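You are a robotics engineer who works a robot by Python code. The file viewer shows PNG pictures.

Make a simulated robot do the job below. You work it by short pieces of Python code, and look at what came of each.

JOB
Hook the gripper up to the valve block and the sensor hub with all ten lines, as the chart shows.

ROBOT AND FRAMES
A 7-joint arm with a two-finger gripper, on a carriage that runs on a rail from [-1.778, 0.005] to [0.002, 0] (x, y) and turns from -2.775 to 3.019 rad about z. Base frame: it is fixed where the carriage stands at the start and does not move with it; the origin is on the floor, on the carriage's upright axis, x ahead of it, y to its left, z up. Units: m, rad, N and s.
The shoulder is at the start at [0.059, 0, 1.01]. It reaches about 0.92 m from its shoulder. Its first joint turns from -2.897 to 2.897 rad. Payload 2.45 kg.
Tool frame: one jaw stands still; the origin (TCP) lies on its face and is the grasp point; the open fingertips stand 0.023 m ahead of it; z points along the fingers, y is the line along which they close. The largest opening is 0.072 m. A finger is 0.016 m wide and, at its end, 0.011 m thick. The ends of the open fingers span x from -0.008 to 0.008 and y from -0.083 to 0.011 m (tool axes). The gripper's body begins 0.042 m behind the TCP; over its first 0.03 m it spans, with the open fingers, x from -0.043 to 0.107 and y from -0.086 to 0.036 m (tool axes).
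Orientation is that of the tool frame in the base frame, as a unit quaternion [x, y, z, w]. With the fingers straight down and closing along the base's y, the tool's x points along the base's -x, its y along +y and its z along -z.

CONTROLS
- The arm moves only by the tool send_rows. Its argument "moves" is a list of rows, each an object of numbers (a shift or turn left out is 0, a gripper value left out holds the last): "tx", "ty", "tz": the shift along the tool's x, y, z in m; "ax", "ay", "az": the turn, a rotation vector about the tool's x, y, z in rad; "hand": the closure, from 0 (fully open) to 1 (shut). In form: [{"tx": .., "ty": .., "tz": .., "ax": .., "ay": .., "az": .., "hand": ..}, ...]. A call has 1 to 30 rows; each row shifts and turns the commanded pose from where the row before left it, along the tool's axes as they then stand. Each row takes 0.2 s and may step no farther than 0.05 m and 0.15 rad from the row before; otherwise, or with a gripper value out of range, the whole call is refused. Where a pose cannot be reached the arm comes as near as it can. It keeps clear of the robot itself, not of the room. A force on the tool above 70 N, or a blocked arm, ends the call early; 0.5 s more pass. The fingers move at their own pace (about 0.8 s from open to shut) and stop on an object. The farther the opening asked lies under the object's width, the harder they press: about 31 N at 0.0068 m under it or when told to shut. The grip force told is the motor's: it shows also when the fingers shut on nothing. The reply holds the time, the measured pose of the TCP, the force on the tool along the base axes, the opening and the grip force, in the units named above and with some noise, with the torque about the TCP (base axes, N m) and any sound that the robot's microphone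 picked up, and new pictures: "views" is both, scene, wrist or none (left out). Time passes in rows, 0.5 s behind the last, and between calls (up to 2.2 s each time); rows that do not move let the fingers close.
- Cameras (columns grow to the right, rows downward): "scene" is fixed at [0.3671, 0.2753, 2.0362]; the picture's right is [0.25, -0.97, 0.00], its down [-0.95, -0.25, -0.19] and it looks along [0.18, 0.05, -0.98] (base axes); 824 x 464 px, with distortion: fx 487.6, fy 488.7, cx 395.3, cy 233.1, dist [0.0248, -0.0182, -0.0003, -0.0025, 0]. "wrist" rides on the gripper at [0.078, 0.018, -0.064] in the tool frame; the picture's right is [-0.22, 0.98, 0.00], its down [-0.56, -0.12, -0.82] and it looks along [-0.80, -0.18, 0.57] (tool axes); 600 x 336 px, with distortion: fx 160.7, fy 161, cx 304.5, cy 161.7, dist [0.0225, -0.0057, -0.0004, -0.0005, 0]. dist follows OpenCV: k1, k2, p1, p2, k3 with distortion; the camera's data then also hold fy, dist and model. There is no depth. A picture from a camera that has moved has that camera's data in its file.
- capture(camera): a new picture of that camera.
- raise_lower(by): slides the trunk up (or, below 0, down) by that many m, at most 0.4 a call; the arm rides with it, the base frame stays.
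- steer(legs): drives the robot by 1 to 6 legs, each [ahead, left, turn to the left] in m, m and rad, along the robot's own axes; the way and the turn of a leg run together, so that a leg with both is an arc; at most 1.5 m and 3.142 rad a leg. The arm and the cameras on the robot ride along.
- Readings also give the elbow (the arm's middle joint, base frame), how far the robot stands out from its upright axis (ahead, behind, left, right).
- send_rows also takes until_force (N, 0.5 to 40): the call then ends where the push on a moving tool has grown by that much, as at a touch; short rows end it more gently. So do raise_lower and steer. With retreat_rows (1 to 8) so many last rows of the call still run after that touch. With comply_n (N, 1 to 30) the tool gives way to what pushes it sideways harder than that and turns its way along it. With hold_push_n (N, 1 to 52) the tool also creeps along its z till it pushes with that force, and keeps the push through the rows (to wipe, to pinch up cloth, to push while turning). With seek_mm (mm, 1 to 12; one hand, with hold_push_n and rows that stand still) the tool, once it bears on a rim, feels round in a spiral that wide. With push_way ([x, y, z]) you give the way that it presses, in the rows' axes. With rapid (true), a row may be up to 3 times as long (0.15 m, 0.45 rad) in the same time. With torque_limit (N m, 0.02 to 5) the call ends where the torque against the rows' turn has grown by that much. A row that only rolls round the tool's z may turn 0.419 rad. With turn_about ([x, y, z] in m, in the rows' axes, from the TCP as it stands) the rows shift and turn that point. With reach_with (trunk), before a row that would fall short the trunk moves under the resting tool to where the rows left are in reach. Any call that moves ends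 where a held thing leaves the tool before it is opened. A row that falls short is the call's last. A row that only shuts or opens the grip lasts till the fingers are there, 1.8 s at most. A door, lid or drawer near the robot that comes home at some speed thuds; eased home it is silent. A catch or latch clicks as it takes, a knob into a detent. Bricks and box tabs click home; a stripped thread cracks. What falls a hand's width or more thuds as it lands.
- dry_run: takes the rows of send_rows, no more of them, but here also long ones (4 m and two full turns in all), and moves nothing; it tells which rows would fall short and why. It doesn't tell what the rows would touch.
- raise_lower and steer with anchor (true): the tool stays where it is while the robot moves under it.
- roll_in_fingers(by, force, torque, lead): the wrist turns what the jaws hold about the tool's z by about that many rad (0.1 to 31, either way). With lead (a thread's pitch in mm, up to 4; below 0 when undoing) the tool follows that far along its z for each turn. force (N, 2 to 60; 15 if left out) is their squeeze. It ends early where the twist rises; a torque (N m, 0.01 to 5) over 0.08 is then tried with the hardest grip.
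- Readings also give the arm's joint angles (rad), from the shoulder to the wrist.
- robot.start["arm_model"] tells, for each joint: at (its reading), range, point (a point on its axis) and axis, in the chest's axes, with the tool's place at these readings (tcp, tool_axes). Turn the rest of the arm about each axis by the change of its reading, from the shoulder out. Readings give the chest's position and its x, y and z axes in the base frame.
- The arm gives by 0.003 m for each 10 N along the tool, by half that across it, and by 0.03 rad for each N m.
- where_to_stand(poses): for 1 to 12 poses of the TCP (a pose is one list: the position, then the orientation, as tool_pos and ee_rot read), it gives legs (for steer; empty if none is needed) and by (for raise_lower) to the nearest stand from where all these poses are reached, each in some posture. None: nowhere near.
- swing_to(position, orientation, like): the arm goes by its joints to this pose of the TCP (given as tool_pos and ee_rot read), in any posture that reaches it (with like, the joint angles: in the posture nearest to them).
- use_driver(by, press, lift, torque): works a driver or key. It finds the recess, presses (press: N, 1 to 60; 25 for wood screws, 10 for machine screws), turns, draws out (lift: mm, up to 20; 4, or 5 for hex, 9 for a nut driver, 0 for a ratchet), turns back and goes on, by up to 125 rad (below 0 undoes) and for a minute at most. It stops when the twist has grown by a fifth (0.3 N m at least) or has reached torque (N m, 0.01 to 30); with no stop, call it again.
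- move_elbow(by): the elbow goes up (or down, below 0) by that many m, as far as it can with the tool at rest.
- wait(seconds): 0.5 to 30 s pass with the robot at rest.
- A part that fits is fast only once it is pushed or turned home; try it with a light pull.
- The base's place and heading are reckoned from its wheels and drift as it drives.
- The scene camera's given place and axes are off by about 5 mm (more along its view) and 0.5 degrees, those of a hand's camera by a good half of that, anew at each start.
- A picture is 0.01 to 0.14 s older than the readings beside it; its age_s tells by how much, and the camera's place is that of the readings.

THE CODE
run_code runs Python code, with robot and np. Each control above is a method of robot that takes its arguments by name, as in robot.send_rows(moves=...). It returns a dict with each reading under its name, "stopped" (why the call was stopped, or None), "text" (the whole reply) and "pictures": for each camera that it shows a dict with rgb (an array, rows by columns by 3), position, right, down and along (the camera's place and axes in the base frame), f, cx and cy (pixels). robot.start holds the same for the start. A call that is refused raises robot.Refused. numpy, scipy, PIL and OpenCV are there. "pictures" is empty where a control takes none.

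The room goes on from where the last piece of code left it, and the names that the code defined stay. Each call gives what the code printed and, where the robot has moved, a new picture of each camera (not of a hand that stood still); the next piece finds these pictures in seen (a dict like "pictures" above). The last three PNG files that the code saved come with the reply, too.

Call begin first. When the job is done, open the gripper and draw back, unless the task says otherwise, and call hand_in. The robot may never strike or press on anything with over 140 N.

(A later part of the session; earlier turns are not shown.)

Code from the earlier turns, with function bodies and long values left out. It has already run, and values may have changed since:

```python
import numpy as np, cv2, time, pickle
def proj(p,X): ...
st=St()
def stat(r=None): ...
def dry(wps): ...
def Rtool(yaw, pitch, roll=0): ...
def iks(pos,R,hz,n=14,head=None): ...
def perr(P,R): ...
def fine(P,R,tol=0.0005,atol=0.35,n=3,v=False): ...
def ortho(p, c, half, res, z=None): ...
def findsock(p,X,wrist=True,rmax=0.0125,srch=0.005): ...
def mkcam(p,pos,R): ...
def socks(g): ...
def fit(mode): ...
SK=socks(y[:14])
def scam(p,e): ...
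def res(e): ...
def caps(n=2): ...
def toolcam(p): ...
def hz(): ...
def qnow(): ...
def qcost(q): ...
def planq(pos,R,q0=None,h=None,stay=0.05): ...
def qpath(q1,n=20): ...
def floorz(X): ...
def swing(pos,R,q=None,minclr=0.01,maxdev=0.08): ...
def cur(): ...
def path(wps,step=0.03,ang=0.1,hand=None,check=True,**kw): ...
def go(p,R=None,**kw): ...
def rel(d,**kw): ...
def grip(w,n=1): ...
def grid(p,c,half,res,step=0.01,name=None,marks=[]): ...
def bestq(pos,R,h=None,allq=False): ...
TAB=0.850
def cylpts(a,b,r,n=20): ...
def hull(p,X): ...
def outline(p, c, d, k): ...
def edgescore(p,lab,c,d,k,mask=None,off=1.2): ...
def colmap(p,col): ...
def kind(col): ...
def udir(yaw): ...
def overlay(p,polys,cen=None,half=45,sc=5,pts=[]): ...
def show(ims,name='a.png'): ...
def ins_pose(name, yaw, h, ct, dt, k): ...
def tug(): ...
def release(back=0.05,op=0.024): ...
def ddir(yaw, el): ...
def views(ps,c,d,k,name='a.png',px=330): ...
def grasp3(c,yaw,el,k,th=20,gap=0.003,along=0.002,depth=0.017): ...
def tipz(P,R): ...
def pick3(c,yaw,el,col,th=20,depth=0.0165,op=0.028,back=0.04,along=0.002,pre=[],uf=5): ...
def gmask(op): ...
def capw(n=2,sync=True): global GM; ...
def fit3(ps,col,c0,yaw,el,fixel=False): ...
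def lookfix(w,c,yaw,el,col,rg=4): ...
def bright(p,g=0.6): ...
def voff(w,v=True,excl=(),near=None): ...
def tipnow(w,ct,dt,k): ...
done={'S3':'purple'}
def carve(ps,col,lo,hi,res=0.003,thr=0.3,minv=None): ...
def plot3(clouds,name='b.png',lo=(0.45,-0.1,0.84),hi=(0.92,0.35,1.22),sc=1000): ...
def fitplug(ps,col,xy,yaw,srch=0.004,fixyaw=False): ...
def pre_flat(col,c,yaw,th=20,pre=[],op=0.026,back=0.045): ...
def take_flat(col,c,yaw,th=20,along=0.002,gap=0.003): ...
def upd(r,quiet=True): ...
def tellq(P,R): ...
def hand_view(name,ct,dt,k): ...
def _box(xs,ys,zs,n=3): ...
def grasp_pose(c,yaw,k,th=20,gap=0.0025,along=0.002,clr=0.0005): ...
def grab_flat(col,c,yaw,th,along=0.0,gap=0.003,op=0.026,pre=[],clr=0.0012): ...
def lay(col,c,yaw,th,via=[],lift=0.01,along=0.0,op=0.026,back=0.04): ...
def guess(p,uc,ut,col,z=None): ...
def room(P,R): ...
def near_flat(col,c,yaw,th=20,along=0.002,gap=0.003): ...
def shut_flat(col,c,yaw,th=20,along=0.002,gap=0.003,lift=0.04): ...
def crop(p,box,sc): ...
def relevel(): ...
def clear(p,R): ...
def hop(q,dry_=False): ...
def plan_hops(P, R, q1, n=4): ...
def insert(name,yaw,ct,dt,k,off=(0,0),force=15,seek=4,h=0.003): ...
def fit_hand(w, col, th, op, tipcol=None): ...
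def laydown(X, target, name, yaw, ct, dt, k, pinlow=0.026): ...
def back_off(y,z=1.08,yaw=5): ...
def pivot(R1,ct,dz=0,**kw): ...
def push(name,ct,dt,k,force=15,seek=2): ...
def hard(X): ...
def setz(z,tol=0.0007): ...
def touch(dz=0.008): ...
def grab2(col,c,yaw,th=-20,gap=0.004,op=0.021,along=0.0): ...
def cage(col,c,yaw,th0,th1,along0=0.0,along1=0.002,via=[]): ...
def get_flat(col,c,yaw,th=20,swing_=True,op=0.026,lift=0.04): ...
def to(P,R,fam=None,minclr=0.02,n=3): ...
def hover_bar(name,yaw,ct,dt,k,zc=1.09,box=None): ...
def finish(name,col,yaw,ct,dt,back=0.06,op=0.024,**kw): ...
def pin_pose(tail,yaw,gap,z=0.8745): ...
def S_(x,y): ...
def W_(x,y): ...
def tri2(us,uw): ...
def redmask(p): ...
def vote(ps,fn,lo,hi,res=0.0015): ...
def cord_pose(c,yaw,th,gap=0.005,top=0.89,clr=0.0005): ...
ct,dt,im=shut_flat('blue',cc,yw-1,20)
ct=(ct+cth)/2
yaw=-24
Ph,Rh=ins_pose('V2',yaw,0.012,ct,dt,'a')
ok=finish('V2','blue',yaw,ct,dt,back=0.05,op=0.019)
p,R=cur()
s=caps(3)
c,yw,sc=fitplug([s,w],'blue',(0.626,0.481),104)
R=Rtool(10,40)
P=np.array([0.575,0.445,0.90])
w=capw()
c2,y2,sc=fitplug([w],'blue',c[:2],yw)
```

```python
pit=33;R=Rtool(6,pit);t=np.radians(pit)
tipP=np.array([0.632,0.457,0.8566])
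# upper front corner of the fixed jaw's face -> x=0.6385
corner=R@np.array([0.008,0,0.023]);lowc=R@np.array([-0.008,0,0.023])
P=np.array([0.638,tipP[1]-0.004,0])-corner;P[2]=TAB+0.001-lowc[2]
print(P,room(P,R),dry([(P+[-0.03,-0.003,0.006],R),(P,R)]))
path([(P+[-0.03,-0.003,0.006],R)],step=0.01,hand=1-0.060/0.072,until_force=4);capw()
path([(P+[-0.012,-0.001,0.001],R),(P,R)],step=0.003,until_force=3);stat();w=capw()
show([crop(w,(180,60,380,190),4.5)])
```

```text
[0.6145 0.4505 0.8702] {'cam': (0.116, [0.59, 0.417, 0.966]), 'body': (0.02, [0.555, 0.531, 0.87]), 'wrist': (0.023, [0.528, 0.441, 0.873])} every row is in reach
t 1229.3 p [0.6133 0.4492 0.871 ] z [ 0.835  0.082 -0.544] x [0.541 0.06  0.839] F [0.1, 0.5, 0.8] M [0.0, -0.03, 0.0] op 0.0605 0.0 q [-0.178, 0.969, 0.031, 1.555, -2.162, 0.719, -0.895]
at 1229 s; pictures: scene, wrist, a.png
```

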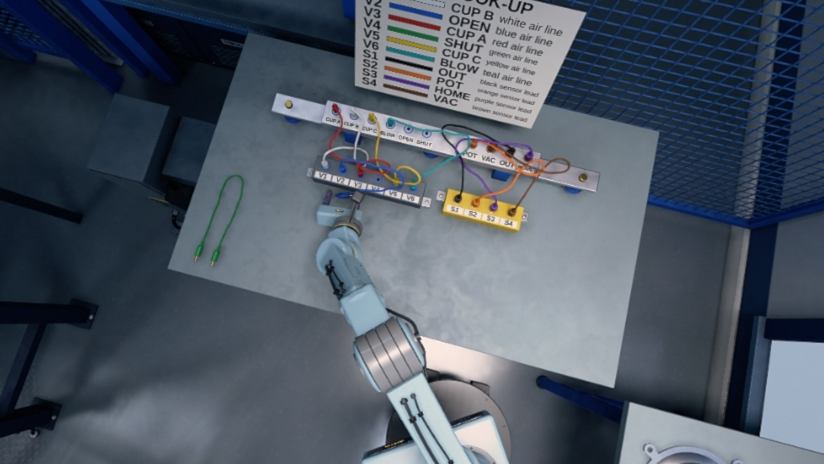

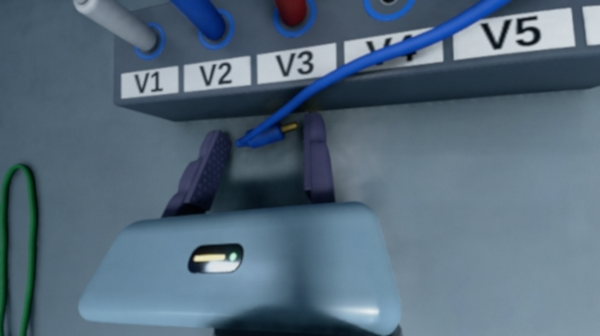

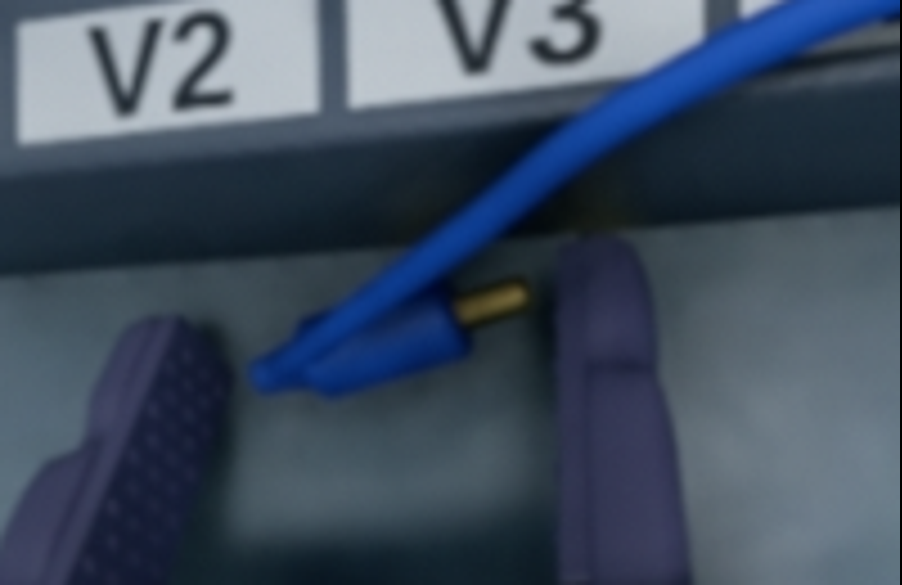

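```python
p,R=cur();go(p+[0.001,0.003,0],R,step=0.002,until_force=3)
grip(0.045);stat();w1=capw()
p,R=cur();go(p+[-0.02,0,0.003],R,step=0.004,until_force=4);stat();w=capw()
show([crop(w1,(200,60,380,190),4),crop(w,(200,60,380,190),4)])
```

```text
t 1230.8 p [0.6149 0.4528 0.8713] z [ 0.836  0.088 -0.542] x [0.539 0.061 0.84 ] F [1.0, -0.1, 0.7] M [0.02, 0.01, 0.0] op 0.0471 8.2 q [-0.18, 0.976, 0.031, 1.536, -2.145, 0.716, -0.913]
t 1232.5 p [0.5948 0.4536 0.8739] z [ 0.836  0.088 -0.542] x [0.539 0.061 0.84 ] F [0.2, -0.5, 0.2] M [0.0, 0.0, 0.02] op 0.0471 8.4 q [-0.206, 0.944, 0.031, 1.602, -2.169, 0.749, -0.874]
at 1232 s; pictures: scene, wrist, a.png
```

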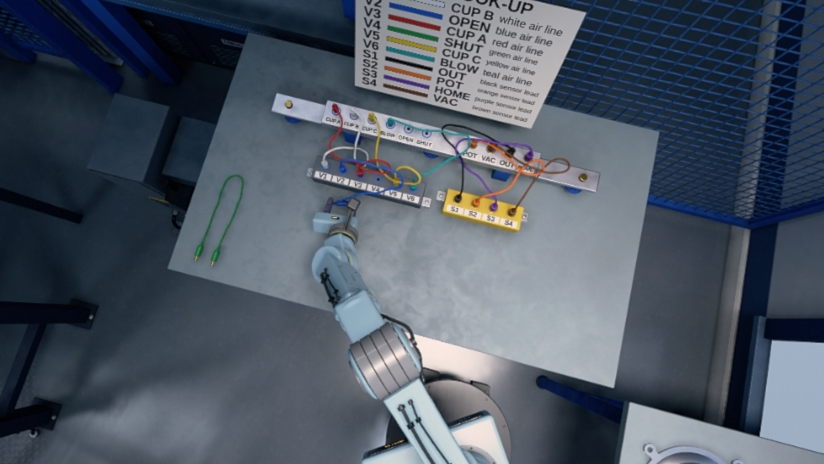

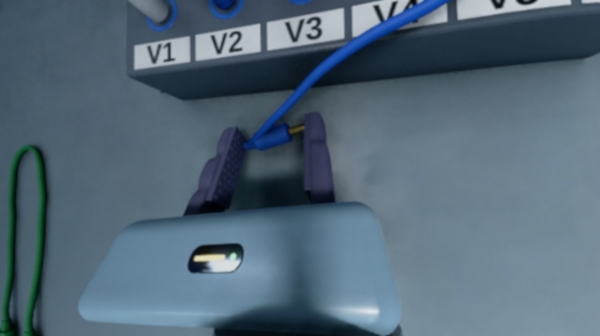

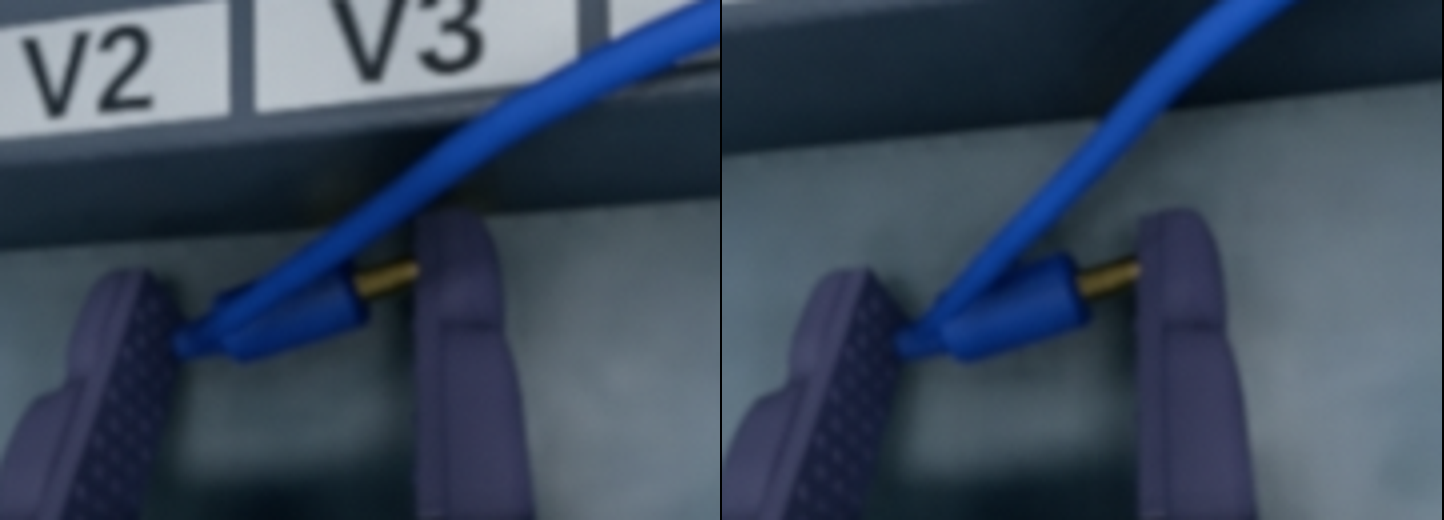

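```python
cte=w1['tR'].T@(c2-w1['tp']);print(cte)
def pe(c,yaw,pit=33,dz=0.0):
    R=Rtool(yaw,pit);return np.array([c[0],c[1],0.8566+dz])-R@cte,R
wps=[pe((0.56,0.465),-10,dz=0.005),pe((0.52,0.44),-35,dz=0.005),pe((0.495,0.42),-58,dz=0.005)]
Pf,Rf=pe((0.495,0.42),-58,dz=0)
print(dry(wps+[(Pf,Rf)]),room(Pf,Rf))
path(wps,step=0.008,ang=0.06,until_force=4);stat();w=capw();s=caps()
show([crop(w,(150,40,400,190),3.2),crop(s,(290,140,440,290),3.2)])
```

```text
[-0.0043 -0.0275  0.019 ]
every row is in reach {'cam': (0.116, [0.424, 0.424, 0.966]), 'body': (0.02, [0.511, 0.505, 0.87]), 'wrist': (0.024, [0.418, 0.491, 0.874])}
t 1238.5 p [0.4637 0.4172 0.8759] z [ 0.442 -0.711 -0.546] x [ 0.291 -0.462  0.838] F [-0.8, -0.8, 0.0] M [0.03, 0.03, -0.02] op 0.0471 8.5 q [-0.424, 1.025, -0.007, 1.382, -1.381, 1.676, -1.176]
at 1238 s; pictures: scene, wrist, a.png
```

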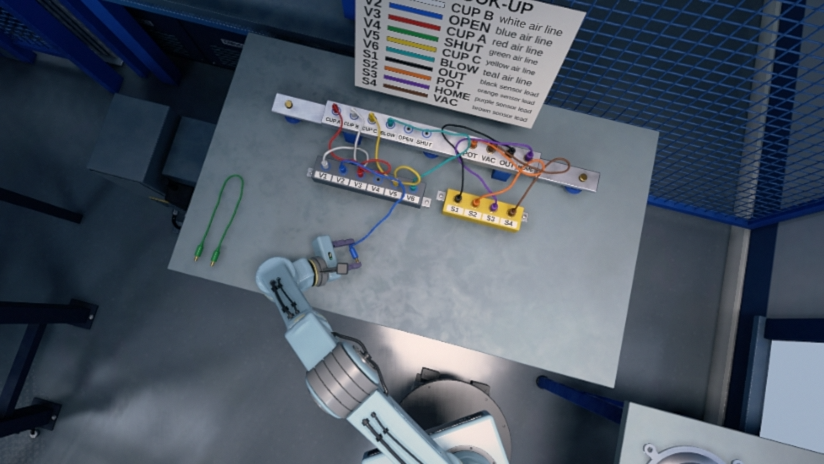

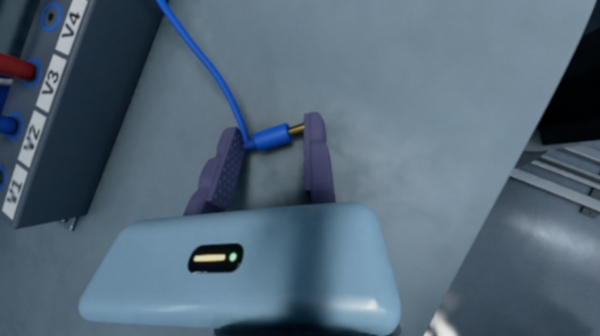

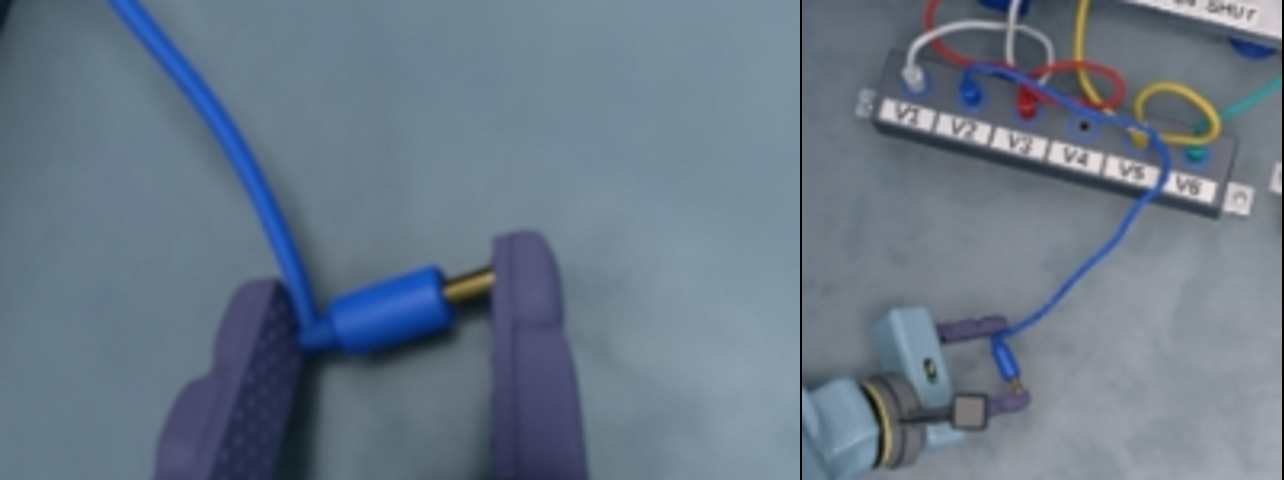

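```python
go(Pf,Rf,step=0.002,until_force=3)
grip(0.052);upd(robot.wait(seconds=1));grip(0.064);p,R=cur();rel(R[:,1]*0.003);upd(robot.wait(seconds=2));w1=capw()
p,R=cur();path([(p-R[:,2]*0.02+[0,0,0.012],R),(p-R[:,2]*0.04+[0,0,0.05],R)],step=0.008);upd(robot.wait(seconds=3))
stat();w=capw();s=caps()
show([crop(w1,(150,40,400,190),2.4),crop(w,(150,20,400,170),2.4),crop(s,(290,140,440,290),2.4)])
```

```text
t 1249.9 p [0.445  0.4427 0.9421] z [ 0.439 -0.715 -0.544] x [ 0.289 -0.461  0.839] F [0.3, 0.0, 0.8] M [-0.01, -0.01, 0.01] op 0.0642 0.2 q [-0.483, 0.946, -0.03, 1.318, -1.395, 1.833, -1.34]
at 1250 s; pictures: scene, wrist, a.png
```

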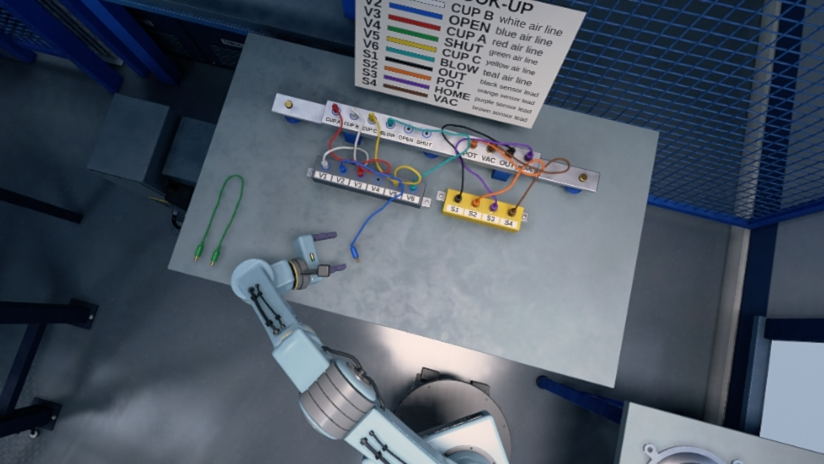

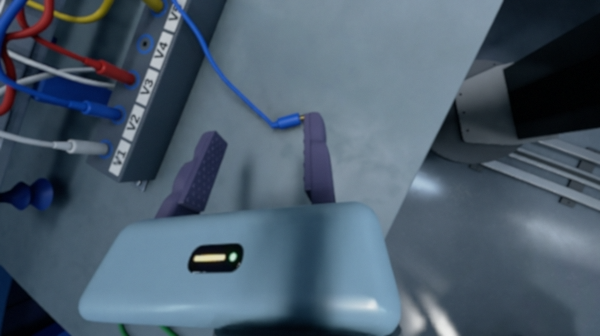

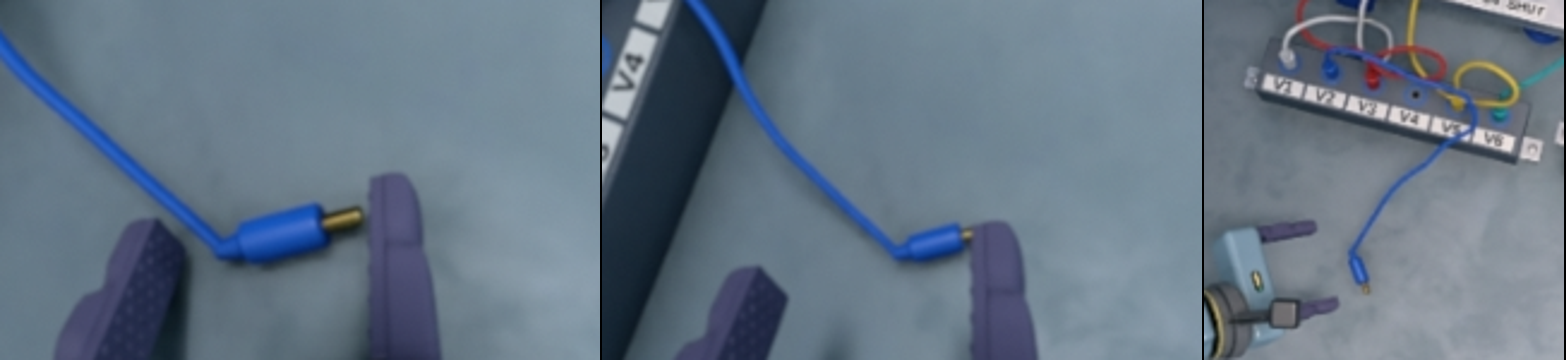

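```python
c,yw,sc=fitplug([s,w],'blue',(0.495,0.418),42);print(c,yw,sc)
Pg,Rg=grasp_pose(c,yw,'a',22);print(room(Pg,Rg),[(round(c_,2),q.round(2)) for c_,q in bestq(Pg,Rg,allq=True)])
rel([0,0,0.04]);grip(0.026)
to(Pg+[0,0,0.09]-udir(yw)*0.02,Rtool(yw,100),'neg',n=6)
ct,dt=get_flat('blue',c,yw,th=22,swing_=False,op=0.026)
stat()
```

```text
[0.4944 0.4194 0.8566] 36.15136767456382 0.5123577686026692
{'cam': (0.038, [0.591, 0.475, 0.888]), 'body': (0.053, [0.49, 0.512, 0.903]), 'wrist': (0.078, [0.564, 0.459, 0.928])} [(0.11, array([-0.21,  1.05, -0.19,  1.08, -2.46, -1.68,  0.47]))]
  wrist fit [-0.7 -1.6  0. ] -0.5 0.48
  near fit [ 0.9 -1.6  0. ] -0.9 0.4
  STOP: stopped in row 7: the force on the tool changed by as much as was asked; th
  touch dz 0.4
  op 0.0126 0.0126 ct [-0.0019 -0.0063  0.0199]
t 1268.8 p [0.5072 0.418  0.9161] z [-0.294 -0.213 -0.932] x [ 0.753  0.548 -0.363] F [-0.6, 0.8, 0.2] M [0.0, -0.01, 0.02] op 0.0126 30.9 q [-0.262, 1.009, -0.316, 1.066, -2.323, -1.787, 0.463]
at 1269 s; pictures: scene, wrist, a.png
```

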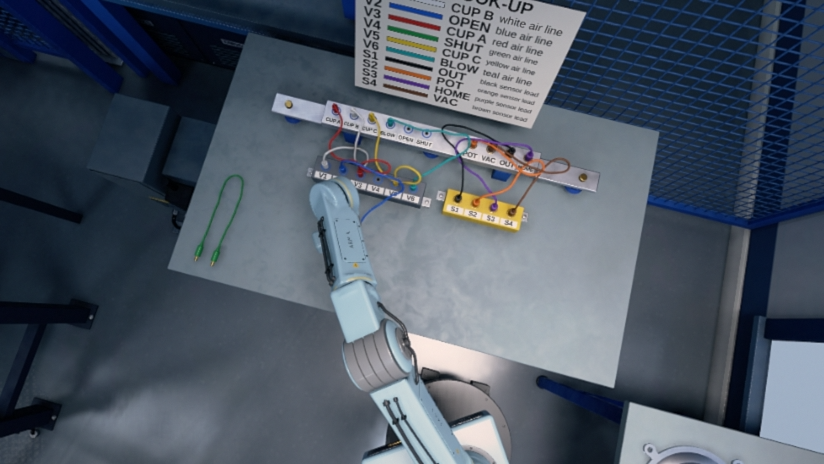

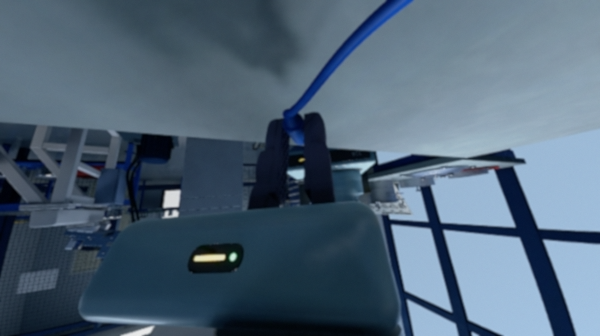

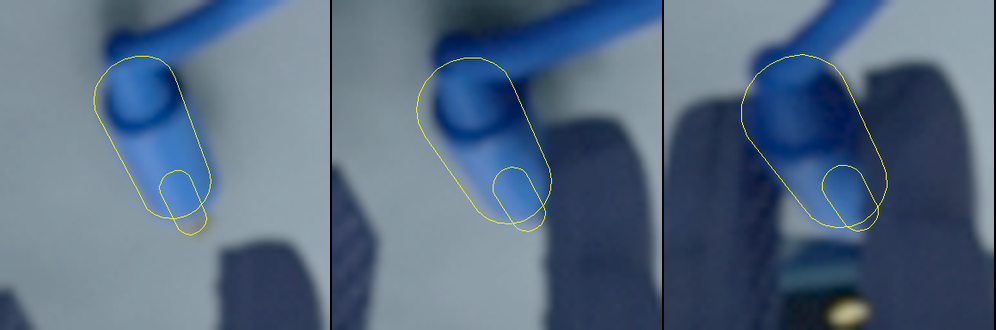

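```python
rel([0,0,0.06])
to((0.58,0.39,1.07),Rtool(-8,22),'pos',n=6)
upd(robot.wait(seconds=2));stat();w=capw();s=caps(3)
for yaw in (-20,-12,-5,0,8):
    P,R=ins_pose('OPEN',yaw,-0.013,ct,dt,'a');print(yaw,P.round(3),room(P,R),bestq(P,R))
show([crop(w,(200,10,460,170),3),crop(s,(320,100,490,250),3.2)])
```

```text
t 1280.5 p [0.5802 0.3901 1.0706] z [ 0.919 -0.128 -0.372] x [ 0.368 -0.051  0.928] F [-0.1, -0.9, -0.1] M [-0.01, 0.0, -0.02] op 0.0126 31.0 q [-0.265, 0.597, -0.045, 1.709, -1.934, 0.979, -1.176]
-20 [0.779 0.363 0.97 ] {'cam': (0.122, [0.765, 0.364, 1.072]), 'body': (0.01, [0.762, 0.46, 0.96]), 'wrist': (0.017, [0.682, 0.37, 0.969])} (0.006161402672804849, array([-0.0183,  1.1294,  0.0112,  0.9085, -1.7304,  1.0093, -1.5424]))
-12 [0.78 0.36 0.97] {'cam': (0.119, [0.762, 0.35, 1.069]), 'body': (0.049, [0.764, 0.451, 0.999]), 'wrist': (0.011, [0.682, 0.366, 0.963])} (0.005726739777779332, array([ 0.0078,  1.0667,  0.0104,  1.0497, -1.8295,  0.8333, -1.3897]))
-5 [0.78  0.358 0.97 ] {'cam': (0.117, [0.763, 0.335, 1.067]), 'body': (0.083, [0.702, 0.383, 0.973]), 'wrist': (0.009, [0.683, 0.366, 0.961])} (0.005706713663308983, array([ 0.0249,  1.0263, -0.0104,  1.1411, -1.9405,  0.6815, -1.2379]))
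0 [0.78  0.356 0.97 ] {'cam': (0.115, [0.764, 0.322, 1.065]), 'body': (0.083, [0.7, 0.442, 0.973]), 'wrist': (0.009, [0.683, 0.356, 0.961])} (0.007160046594789846, array([ 0.0447,  1.0041, -0.013 ,  1.1916, -2.0616,  0.5886, -1.1128]))
8 [0.781 0.354 0.97 ] {'cam': (0.115, [0.77, 0.317, 1.065]), 'body': (0.083, [0.69, 0.428, 0.973]), 'wrist': (0.011, [0.684, 0.354, 0.963])} (0.0092203936939562, array([ 0.0797,  0.9787, -0.0168,  1.2494, -2.3345,  0.4596, -0.8534]))
at 1281 s; pictures: scene, wrist, a.png
```

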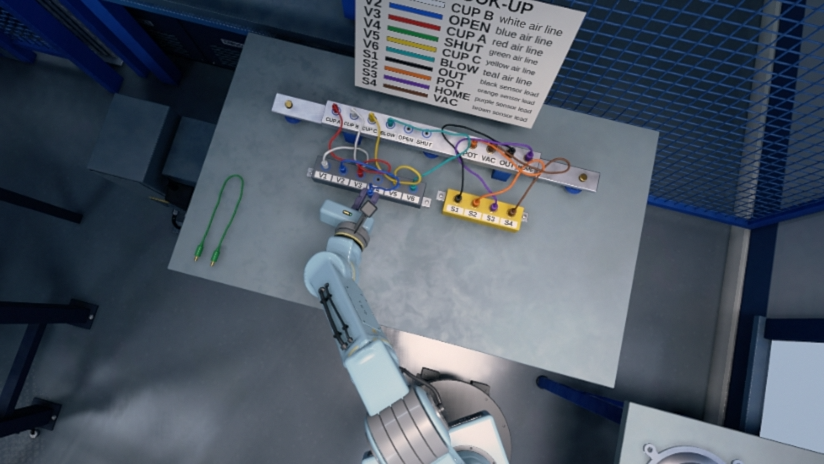

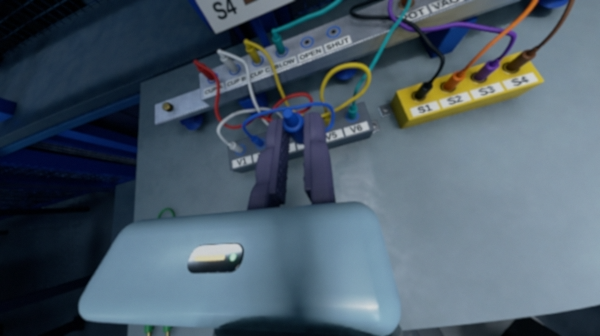

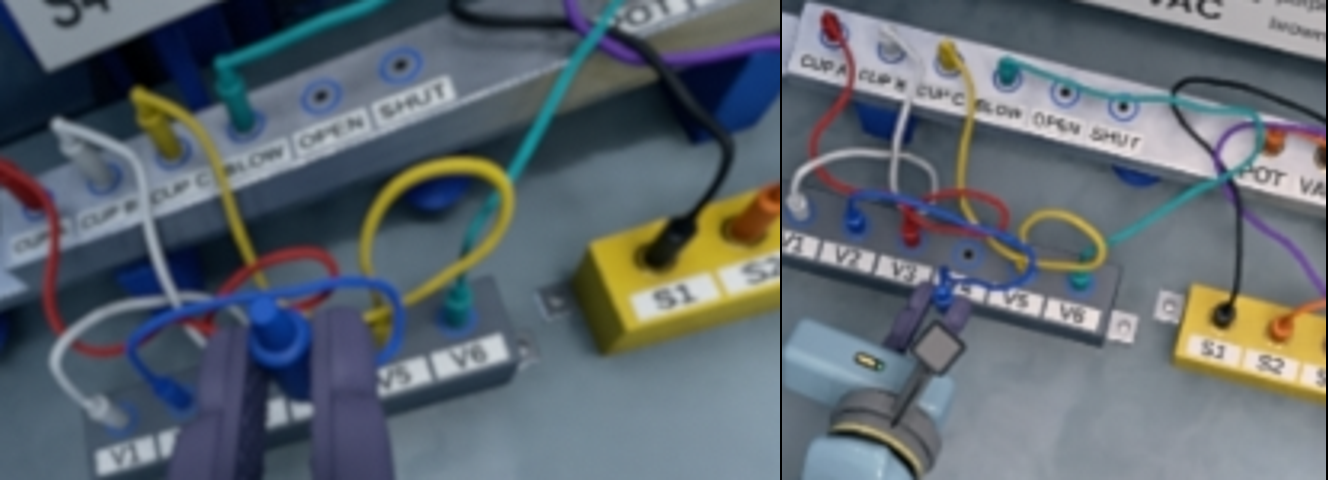

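```python
yaw=-16
Ph,Rh=ins_pose('OPEN',yaw,0.010,ct,dt,'a')
wps=[(np.array([0.66,0.37,1.11]),Rh),(Ph+[-0.04,-0.006,0.08],Rh),(Ph+[-0.035,-0.006,0.004],Rh),(Ph+[-0.015,-0.003,0],Rh),(Ph,Rh)]
print(dry(wps+[ins_pose('OPEN',yaw,-0.015,ct,dt,'a')]))
path(wps[:2],step=0.015,until_force=5);stat();w0=capw();s0=caps()
if not st.last.get('stopped'): path(wps[2:3],step=0.012,until_force=5)
stat();w1=capw();s=caps();u=proj(s,SK['OPEN']).astype(int)
show([crop(w0,(170,50,430,210),2.2),crop(w1,(170,50,430,210),2.2),crop(s,(u[0]-80,u[1]-35,u[0]+70,u[1]+95),2.7)])
```

```text
every row is in reach
t 1288.1 p [0.7404 0.3546 1.073 ] z [ 0.889 -0.256 -0.378] x [ 0.364 -0.105  0.926] F [-0.4, -0.7, -0.3] M [0.02, 0.0, -0.01] op 0.0126 30.5 q [-0.049, 0.867, -0.03, 1.141, -1.665, 0.927, -1.571]
t 1291.6 p [0.7439 0.3548 0.9992] z [ 0.889 -0.256 -0.378] x [ 0.364 -0.105  0.926] F [0.4, 0.1, 0.1] M [0.02, 0.0, 0.01] op 0.0126 30.4 q [-0.058, 0.96, -0.054, 1.187, -1.777, 0.899, -1.37]
at 1292 s; pictures: scene, wrist, a.png
```

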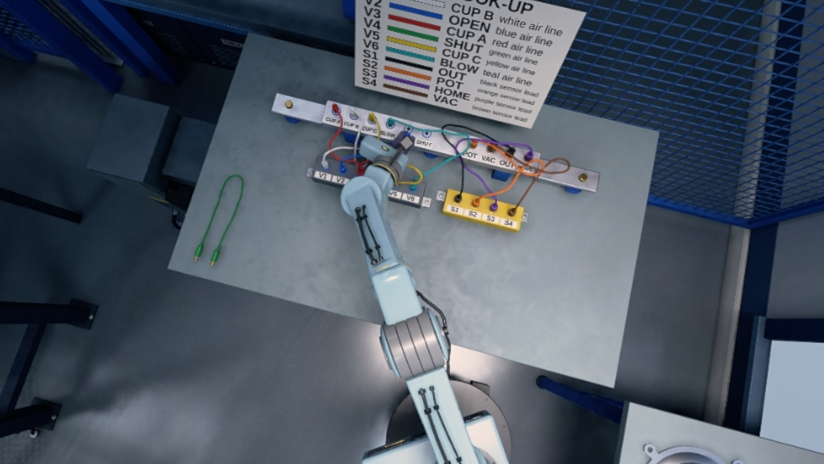

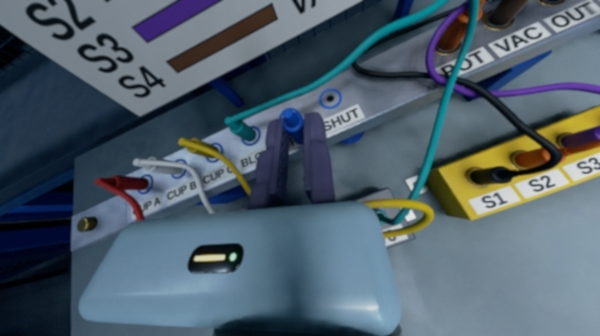

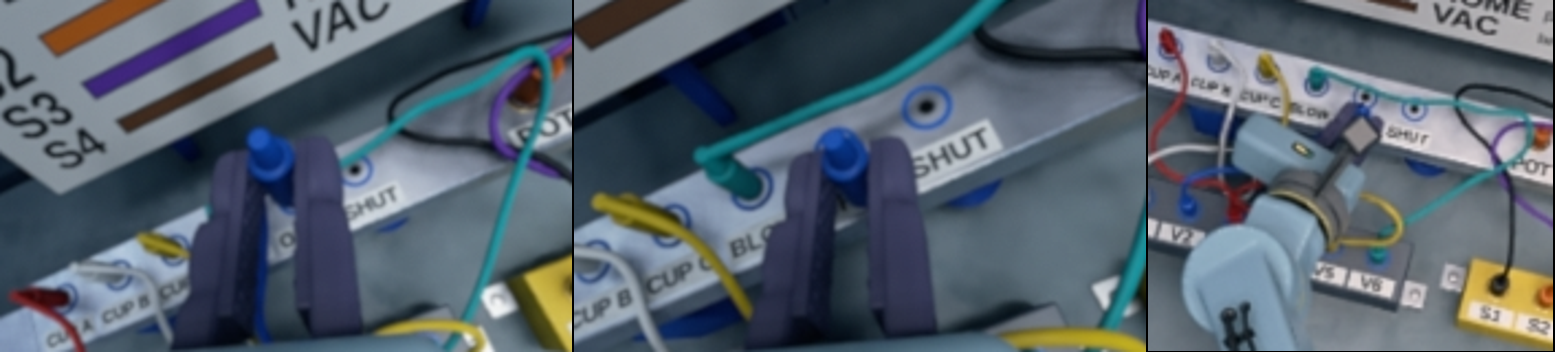

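```python
path(wps[3:],step=0.006,until_force=4);upd(robot.wait(seconds=1));stat();w=capw();s=caps()
show([crop(w,(220,80,380,220),4.5),crop(s,(u[0]-60,u[1]-25,u[0]+50,u[1]+75),5)])
```

```text
t 1294.5 p [0.7786 0.3619 0.993 ] z [ 0.893 -0.255 -0.372] x [ 0.357 -0.105  0.928] F [-0.7, 0.2, -0.1] M [0.02, 0.03, 0.01] op 0.0126 31.1 q [-0.024, 1.065, -0.033, 0.979, -1.702, 0.897, -1.508]
at 1294 s; pictures: scene, wrist, a.png
```

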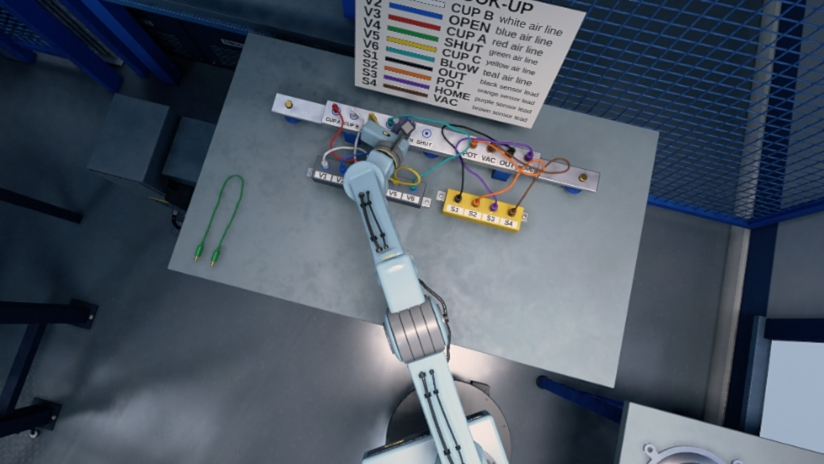

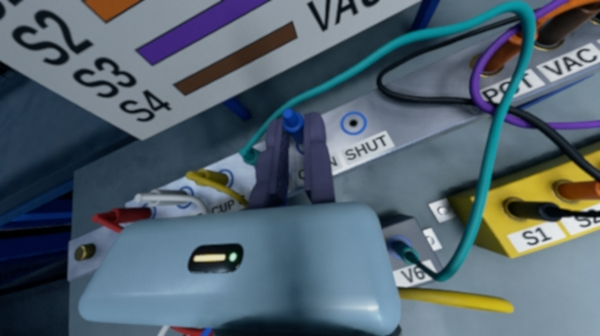

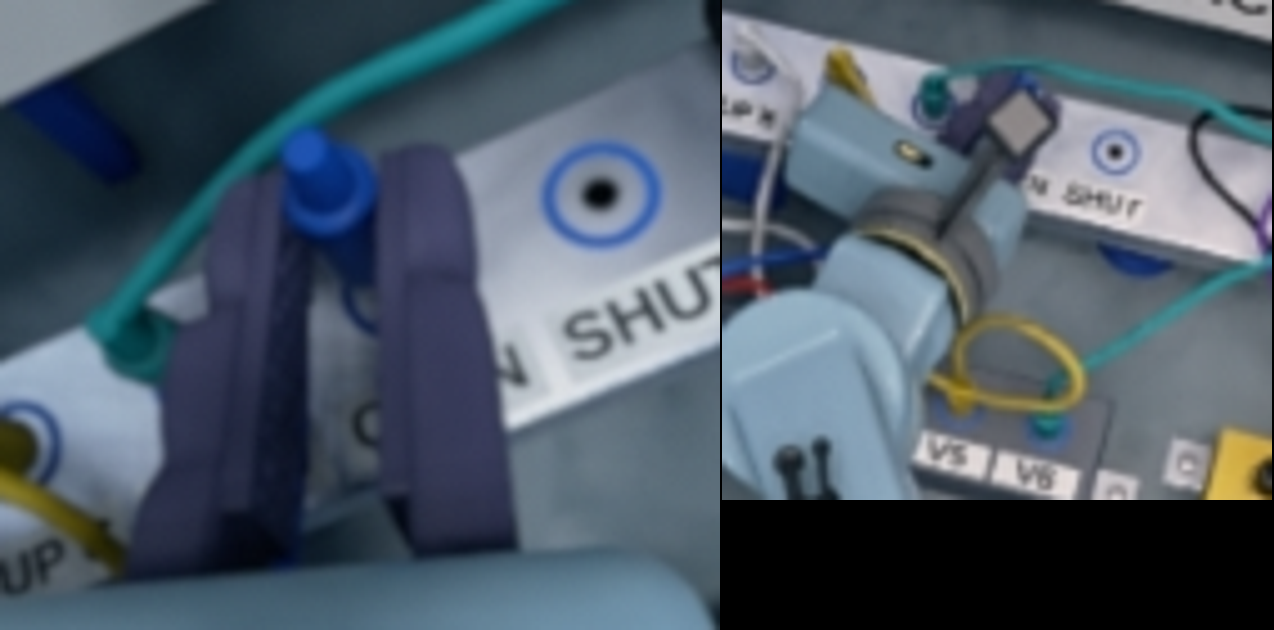

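```python
ok,w,t1=insert('OPEN',yaw,ct,dt,'a');print(ok);stat()
s=caps()
show([crop(w,(220,80,380,220),4.5),crop(s,(u[0]-60,u[1]-25,u[0]+50,u[1]+75),5)])
```

```text
seen: [('SHUT', [-0.9, -0.4])]
  err [0.5 0.2 0.5] F [-0.5, 0.4, 0.5]
  STOP: stopped in row 5: it sank and bears again, or is held from two sides; the c
  >> heard: snap
   ['mean force: [-1.79, -0.42, 7.52]', 'the tool went since the first touch: [-0.0017, -0.0001, -0.0092]']
  pin from [ 0.8 -0.2  4.3] to [ 0.  -0.2 -9.8] lean 3.1
True
t 1299.5 p [0.7779 0.3607 0.9735] z [ 0.907 -0.264 -0.327] x [ 0.309 -0.108  0.945] F [-1.9, -0.1, 2.9] M [-0.01, 0.05, 0.03] op 0.0126 31.1 q [-0.054, 1.098, -0.093, 1.004, -1.772, 0.894, -1.368]
at 1299 s; pictures: scene, wrist, a.png
```

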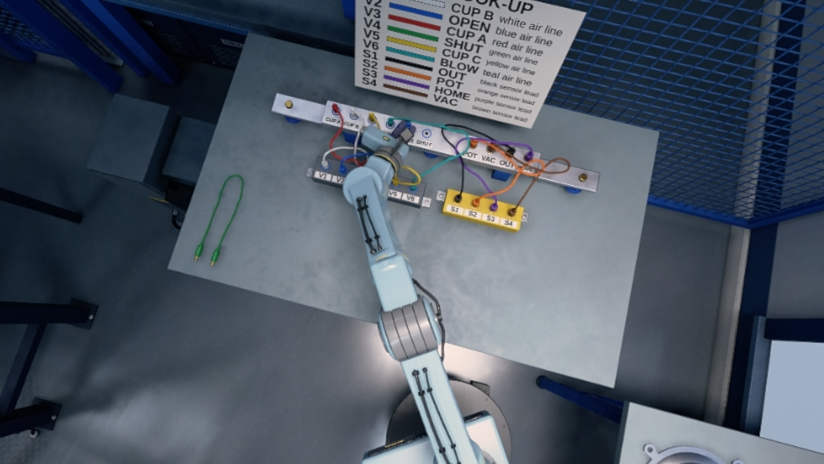

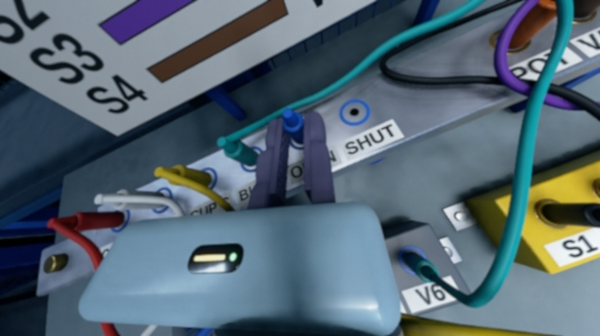

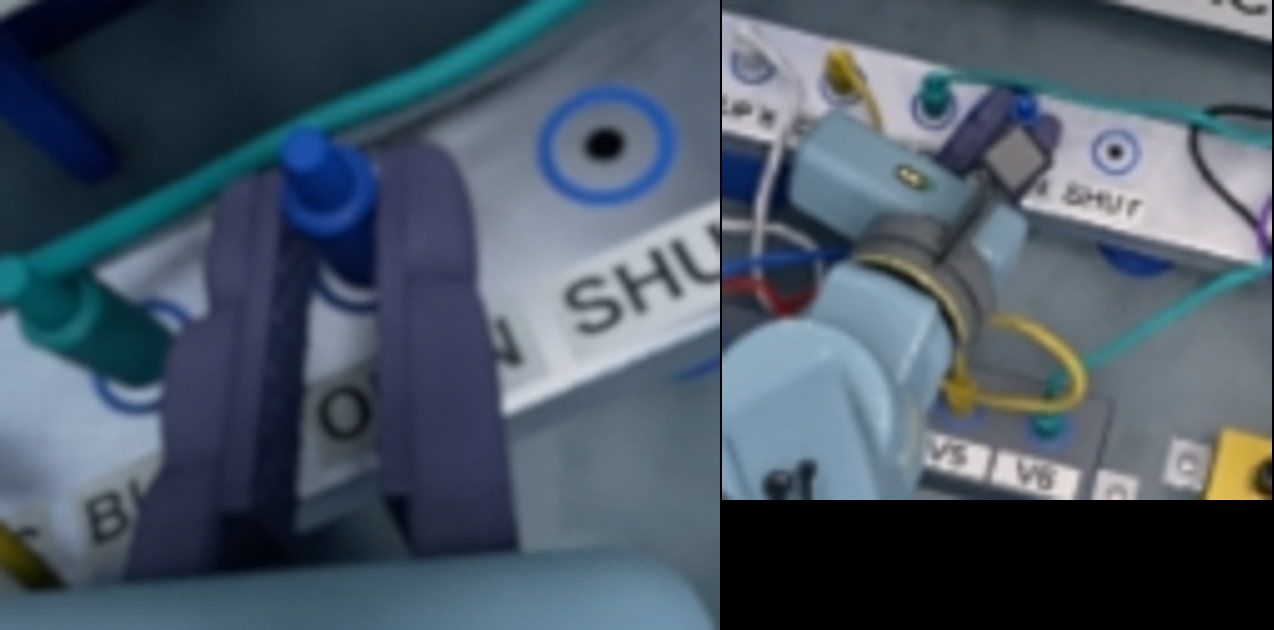

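```python
if tug():
    release(0.05,0.02);done['OPEN']='blue';w1=capw()
    p,R=cur();path([(p+[-0.02,0.0,0.05],R),((0.62,0.39,1.08),Rtool(-10,22)),((0.57,0.40,1.0),Rtool(-5,22))],step=0.015,until_force=5)
    upd(robot.wait(seconds=2));stat();w=capw();s=caps(3)
    show([crop(w1,(200,40,380,180),3),crop(w,(200,0,420,160),2.6),crop(s,(310,100,470,230),3.2)])
```

```text
STOP: stopped in row 6: the force on the tool changed by as much as was asked; th
  tug: rose 0.1 F [-0.8, 0.0, -0.6] held
t 1316.1 p [0.5701 0.4019 1.0019] z [ 0.922 -0.087 -0.378] x [ 0.376 -0.033  0.926] F [-0.1, -0.8, 0.1] M [0.0, 0.03, 0.0] op 0.0197 0.1 q [-0.318, 0.696, -0.091, 1.768, -2.065, 0.96, -0.956]
at 1316 s; pictures: scene, wrist, a.png
```

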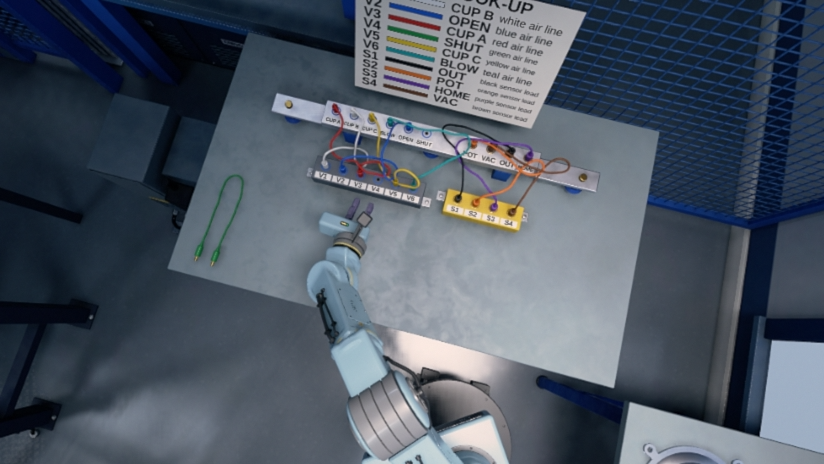

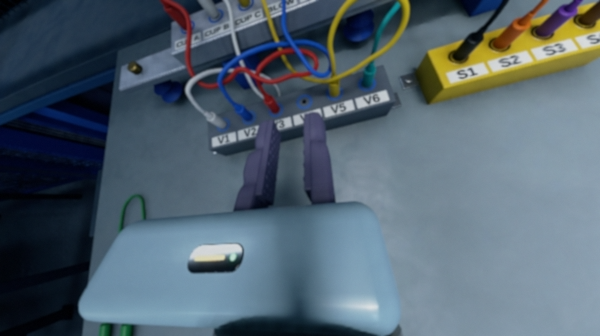

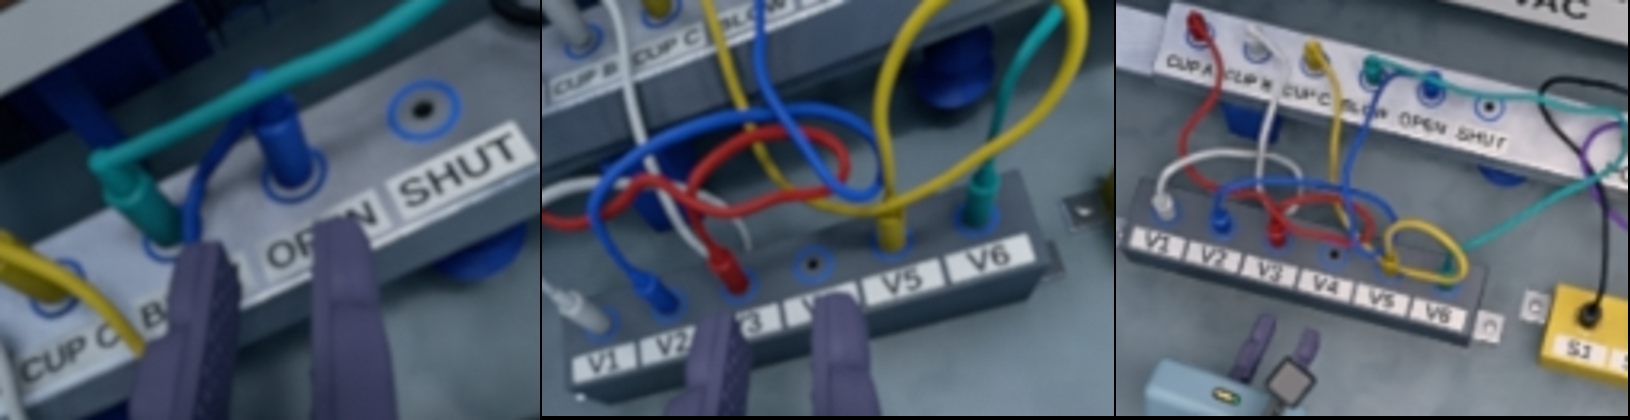

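```python
c,yw,sc=fitplug([s],'green',(0.404,0.784),0);print(c,yw,sc)
cB,yB,sc=fitplug([s],'green',(0.404,0.742),0);print(cB,yB,sc)
for hy in (20,26,32):
  for th in (-40,-48,-55):
    Pg,Rg=grasp_pose(c,hy,'a',th,gap=0.008,along=0.003);L=bestq(Pg,Rg,allq=True)
    print(hy,th,Pg.round(3),{k:v[0] for k,v in room(Pg,Rg).items()},[(round(c_,2),q.round(2)) for c_,q in L[:1]])
```

```text
[0.4051 0.7851 0.8566] -0.12286475588776868 0.5836905770003795
[0.403  0.7432 0.8566] -0.18635270348810362 0.5787123702466488
20 -40 [0.4   0.768 0.873] {'cam': 0.115, 'body': 0.037, 'wrist': 0.052} [(0.01, array([-0.66,  1.48,  0.02,  0.21, -0.98,  1.24, -2.39]))]
20 -48 [0.397 0.767 0.872] {'cam': 0.116, 'body': 0.029, 'wrist': 0.039} [(0.01, array([-0.68,  1.34,  0.02,  0.57, -1.18,  1.01, -2.01]))]
20 -55 [0.395 0.766 0.87 ] {'cam': 0.116, 'body': 0.021, 'wrist': 0.026} [(0.01, array([-0.7 ,  1.32,  0.02,  0.69, -1.4 ,  0.96, -1.77]))]
26 -40 [0.402 0.767 0.873] {'cam': 0.115, 'body': 0.037, 'wrist': 0.052} [(0.01, array([-0.65,  1.35,  0.02,  0.5 , -0.93,  1.01, -2.32]))]
26 -48 [0.399 0.766 0.872] {'cam': 0.116, 'body': 0.029, 'wrist': 0.039} [(0.01, array([-0.67,  1.28,  0.02,  0.71, -1.17,  0.85, -1.98]))]
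26 -55 [0.397 0.765 0.87 ] {'cam': 0.116, 'body': 0.021, 'wrist': 0.026} [(0.01, array([-0.68,  1.26,  0.02,  0.82, -1.44,  0.81, -1.69]))]
32 -40 [0.403 0.767 0.873] {'cam': 0.115, 'body': 0.037, 'wrist': 0.052} [(0.01, array([-0.63,  1.3 ,  0.03,  0.62, -0.88,  0.86, -2.34]))]
32 -48 [0.401 0.765 0.872] {'cam': 0.116, 'body': 0.029, 'wrist': 0.039} [(0.01, array([-0.65,  1.24,  0.02,  0.8 , -1.16,  0.71, -1.97]))]
32 -55 [0.399 0.764 0.87 ] {'cam': 0.116, 'body': 0.021, 'wrist': 0.026} [(0.01, array([-0.66,  1.22,  0.02,  0.91, -1.48,  0.67, -1.63]))]
at 1316 s; pictures: none, as the robot has not moved
```

```python
hy=26;th=-48
Pg,Rg=grasp_pose(c,hy,'a',th,gap=0.008,along=0.001)
wps=[(np.array([0.47,0.58,1.0]),Rtool(10,35)),(Pg-Rg[:,2]*0.07+[0,0,0.02],Rg),(Pg-Rg[:,2]*0.025+[0,0,0.012],Rg)]
print(dry(wps+[(Pg,Rg)]))
path(wps,step=0.025,hand=1-0.034/0.072,until_force=6);stat()
w=capw();c3,y3,sc=fitplug([w],'green',c[:2],yw);print((c3-c)*1e3,y3,sc)
show(views([w],c3,ddir(y3,0),'a',None))
```

```text
every row is in reach
t 1335.1 p [0.3809 0.7539 0.8995] z [ 0.671  0.326 -0.666] x [0.595 0.298 0.746] F [0.0, 0.3, -0.6] M [0.01, 0.01, 0.0] op 0.0337 0.1 q [-0.59, 1.178, 0.264, 0.885, -1.51, 0.941, -1.852]
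[-1.6823 -0.4072  0.    ] -2.1260646667663536 0.5991163067519665
at 1335 s; pictures: scene, wrist, a.png
```

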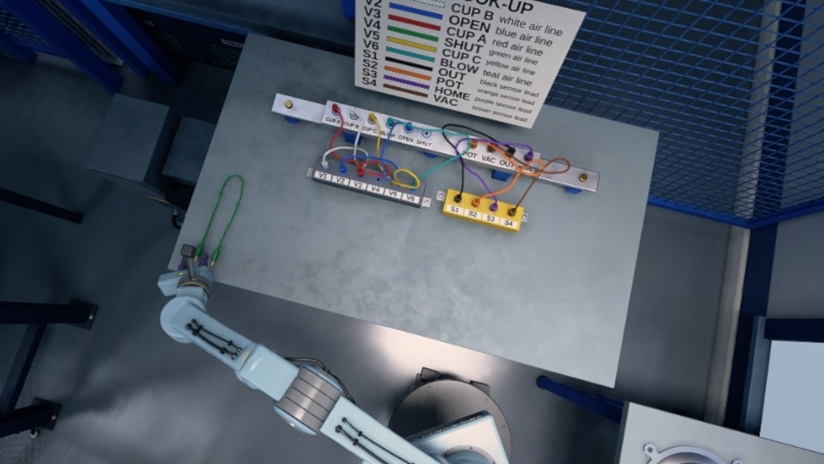

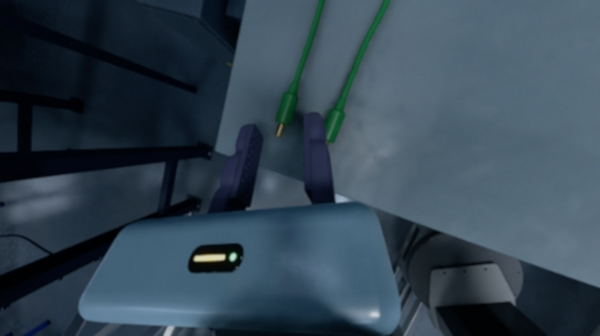

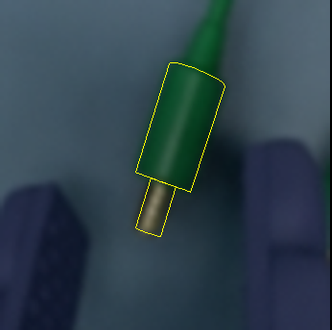

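```python
c=c3
Pg,Rg=grasp_pose(c,hy,'a',th,gap=0.007,along=0.001)
path([(Pg+[0,0,0.016],Rg),(Pg+[0,0,0.004],Rg)],step=0.005,until_force=4);w1=capw();stat()
assert not st.last.get('stopped')
w=touch()
rel(-Rg[:,1]*0.005+[0,0,0.0008]);grip(0.009);stat();w2=capw()
rel([0,0,0.008]);w3=capw();stat()
show([crop(x,(220,60,380,180),3) for x in (w1,w2,w3)])
```

```text
t 1337.3 p [0.3943 0.7648 0.8763] z [ 0.666  0.327 -0.671] x [0.605 0.29  0.742] F [0.7, -0.9, 0.5] M [0.01, 0.04, -0.02] op 0.0337 0.1 q [-0.588, 1.279, 0.276, 0.73, -1.475, 0.948, -1.93]
  STOP: stopped in row 8: the force on the tool changed by as much as was asked; th
  touch at 0.8716 tips 0.8502 True
t 1341.7 p [0.3903 0.7705 0.8723] z [ 0.668  0.326 -0.669] x [0.604 0.288 0.743] F [0.0, 0.5, -1.0] M [0.02, -0.03, 0.02] op 0.0126 18.1 q [-0.602, 1.304, 0.276, 0.684, -1.464, 0.965, -1.953]
t 1342.4 p [0.3918 0.7704 0.8795] z [ 0.666  0.322 -0.673] x [0.608 0.289 0.74 ] F [0.1, 0.0, 0.1] M [0.02, 0.02, -0.01] op 0.0126 17.9 q [-0.6, 1.297, 0.279, 0.675, -1.456, 0.974, -1.976]
at 1342 s; pictures: scene, wrist, a.png
```

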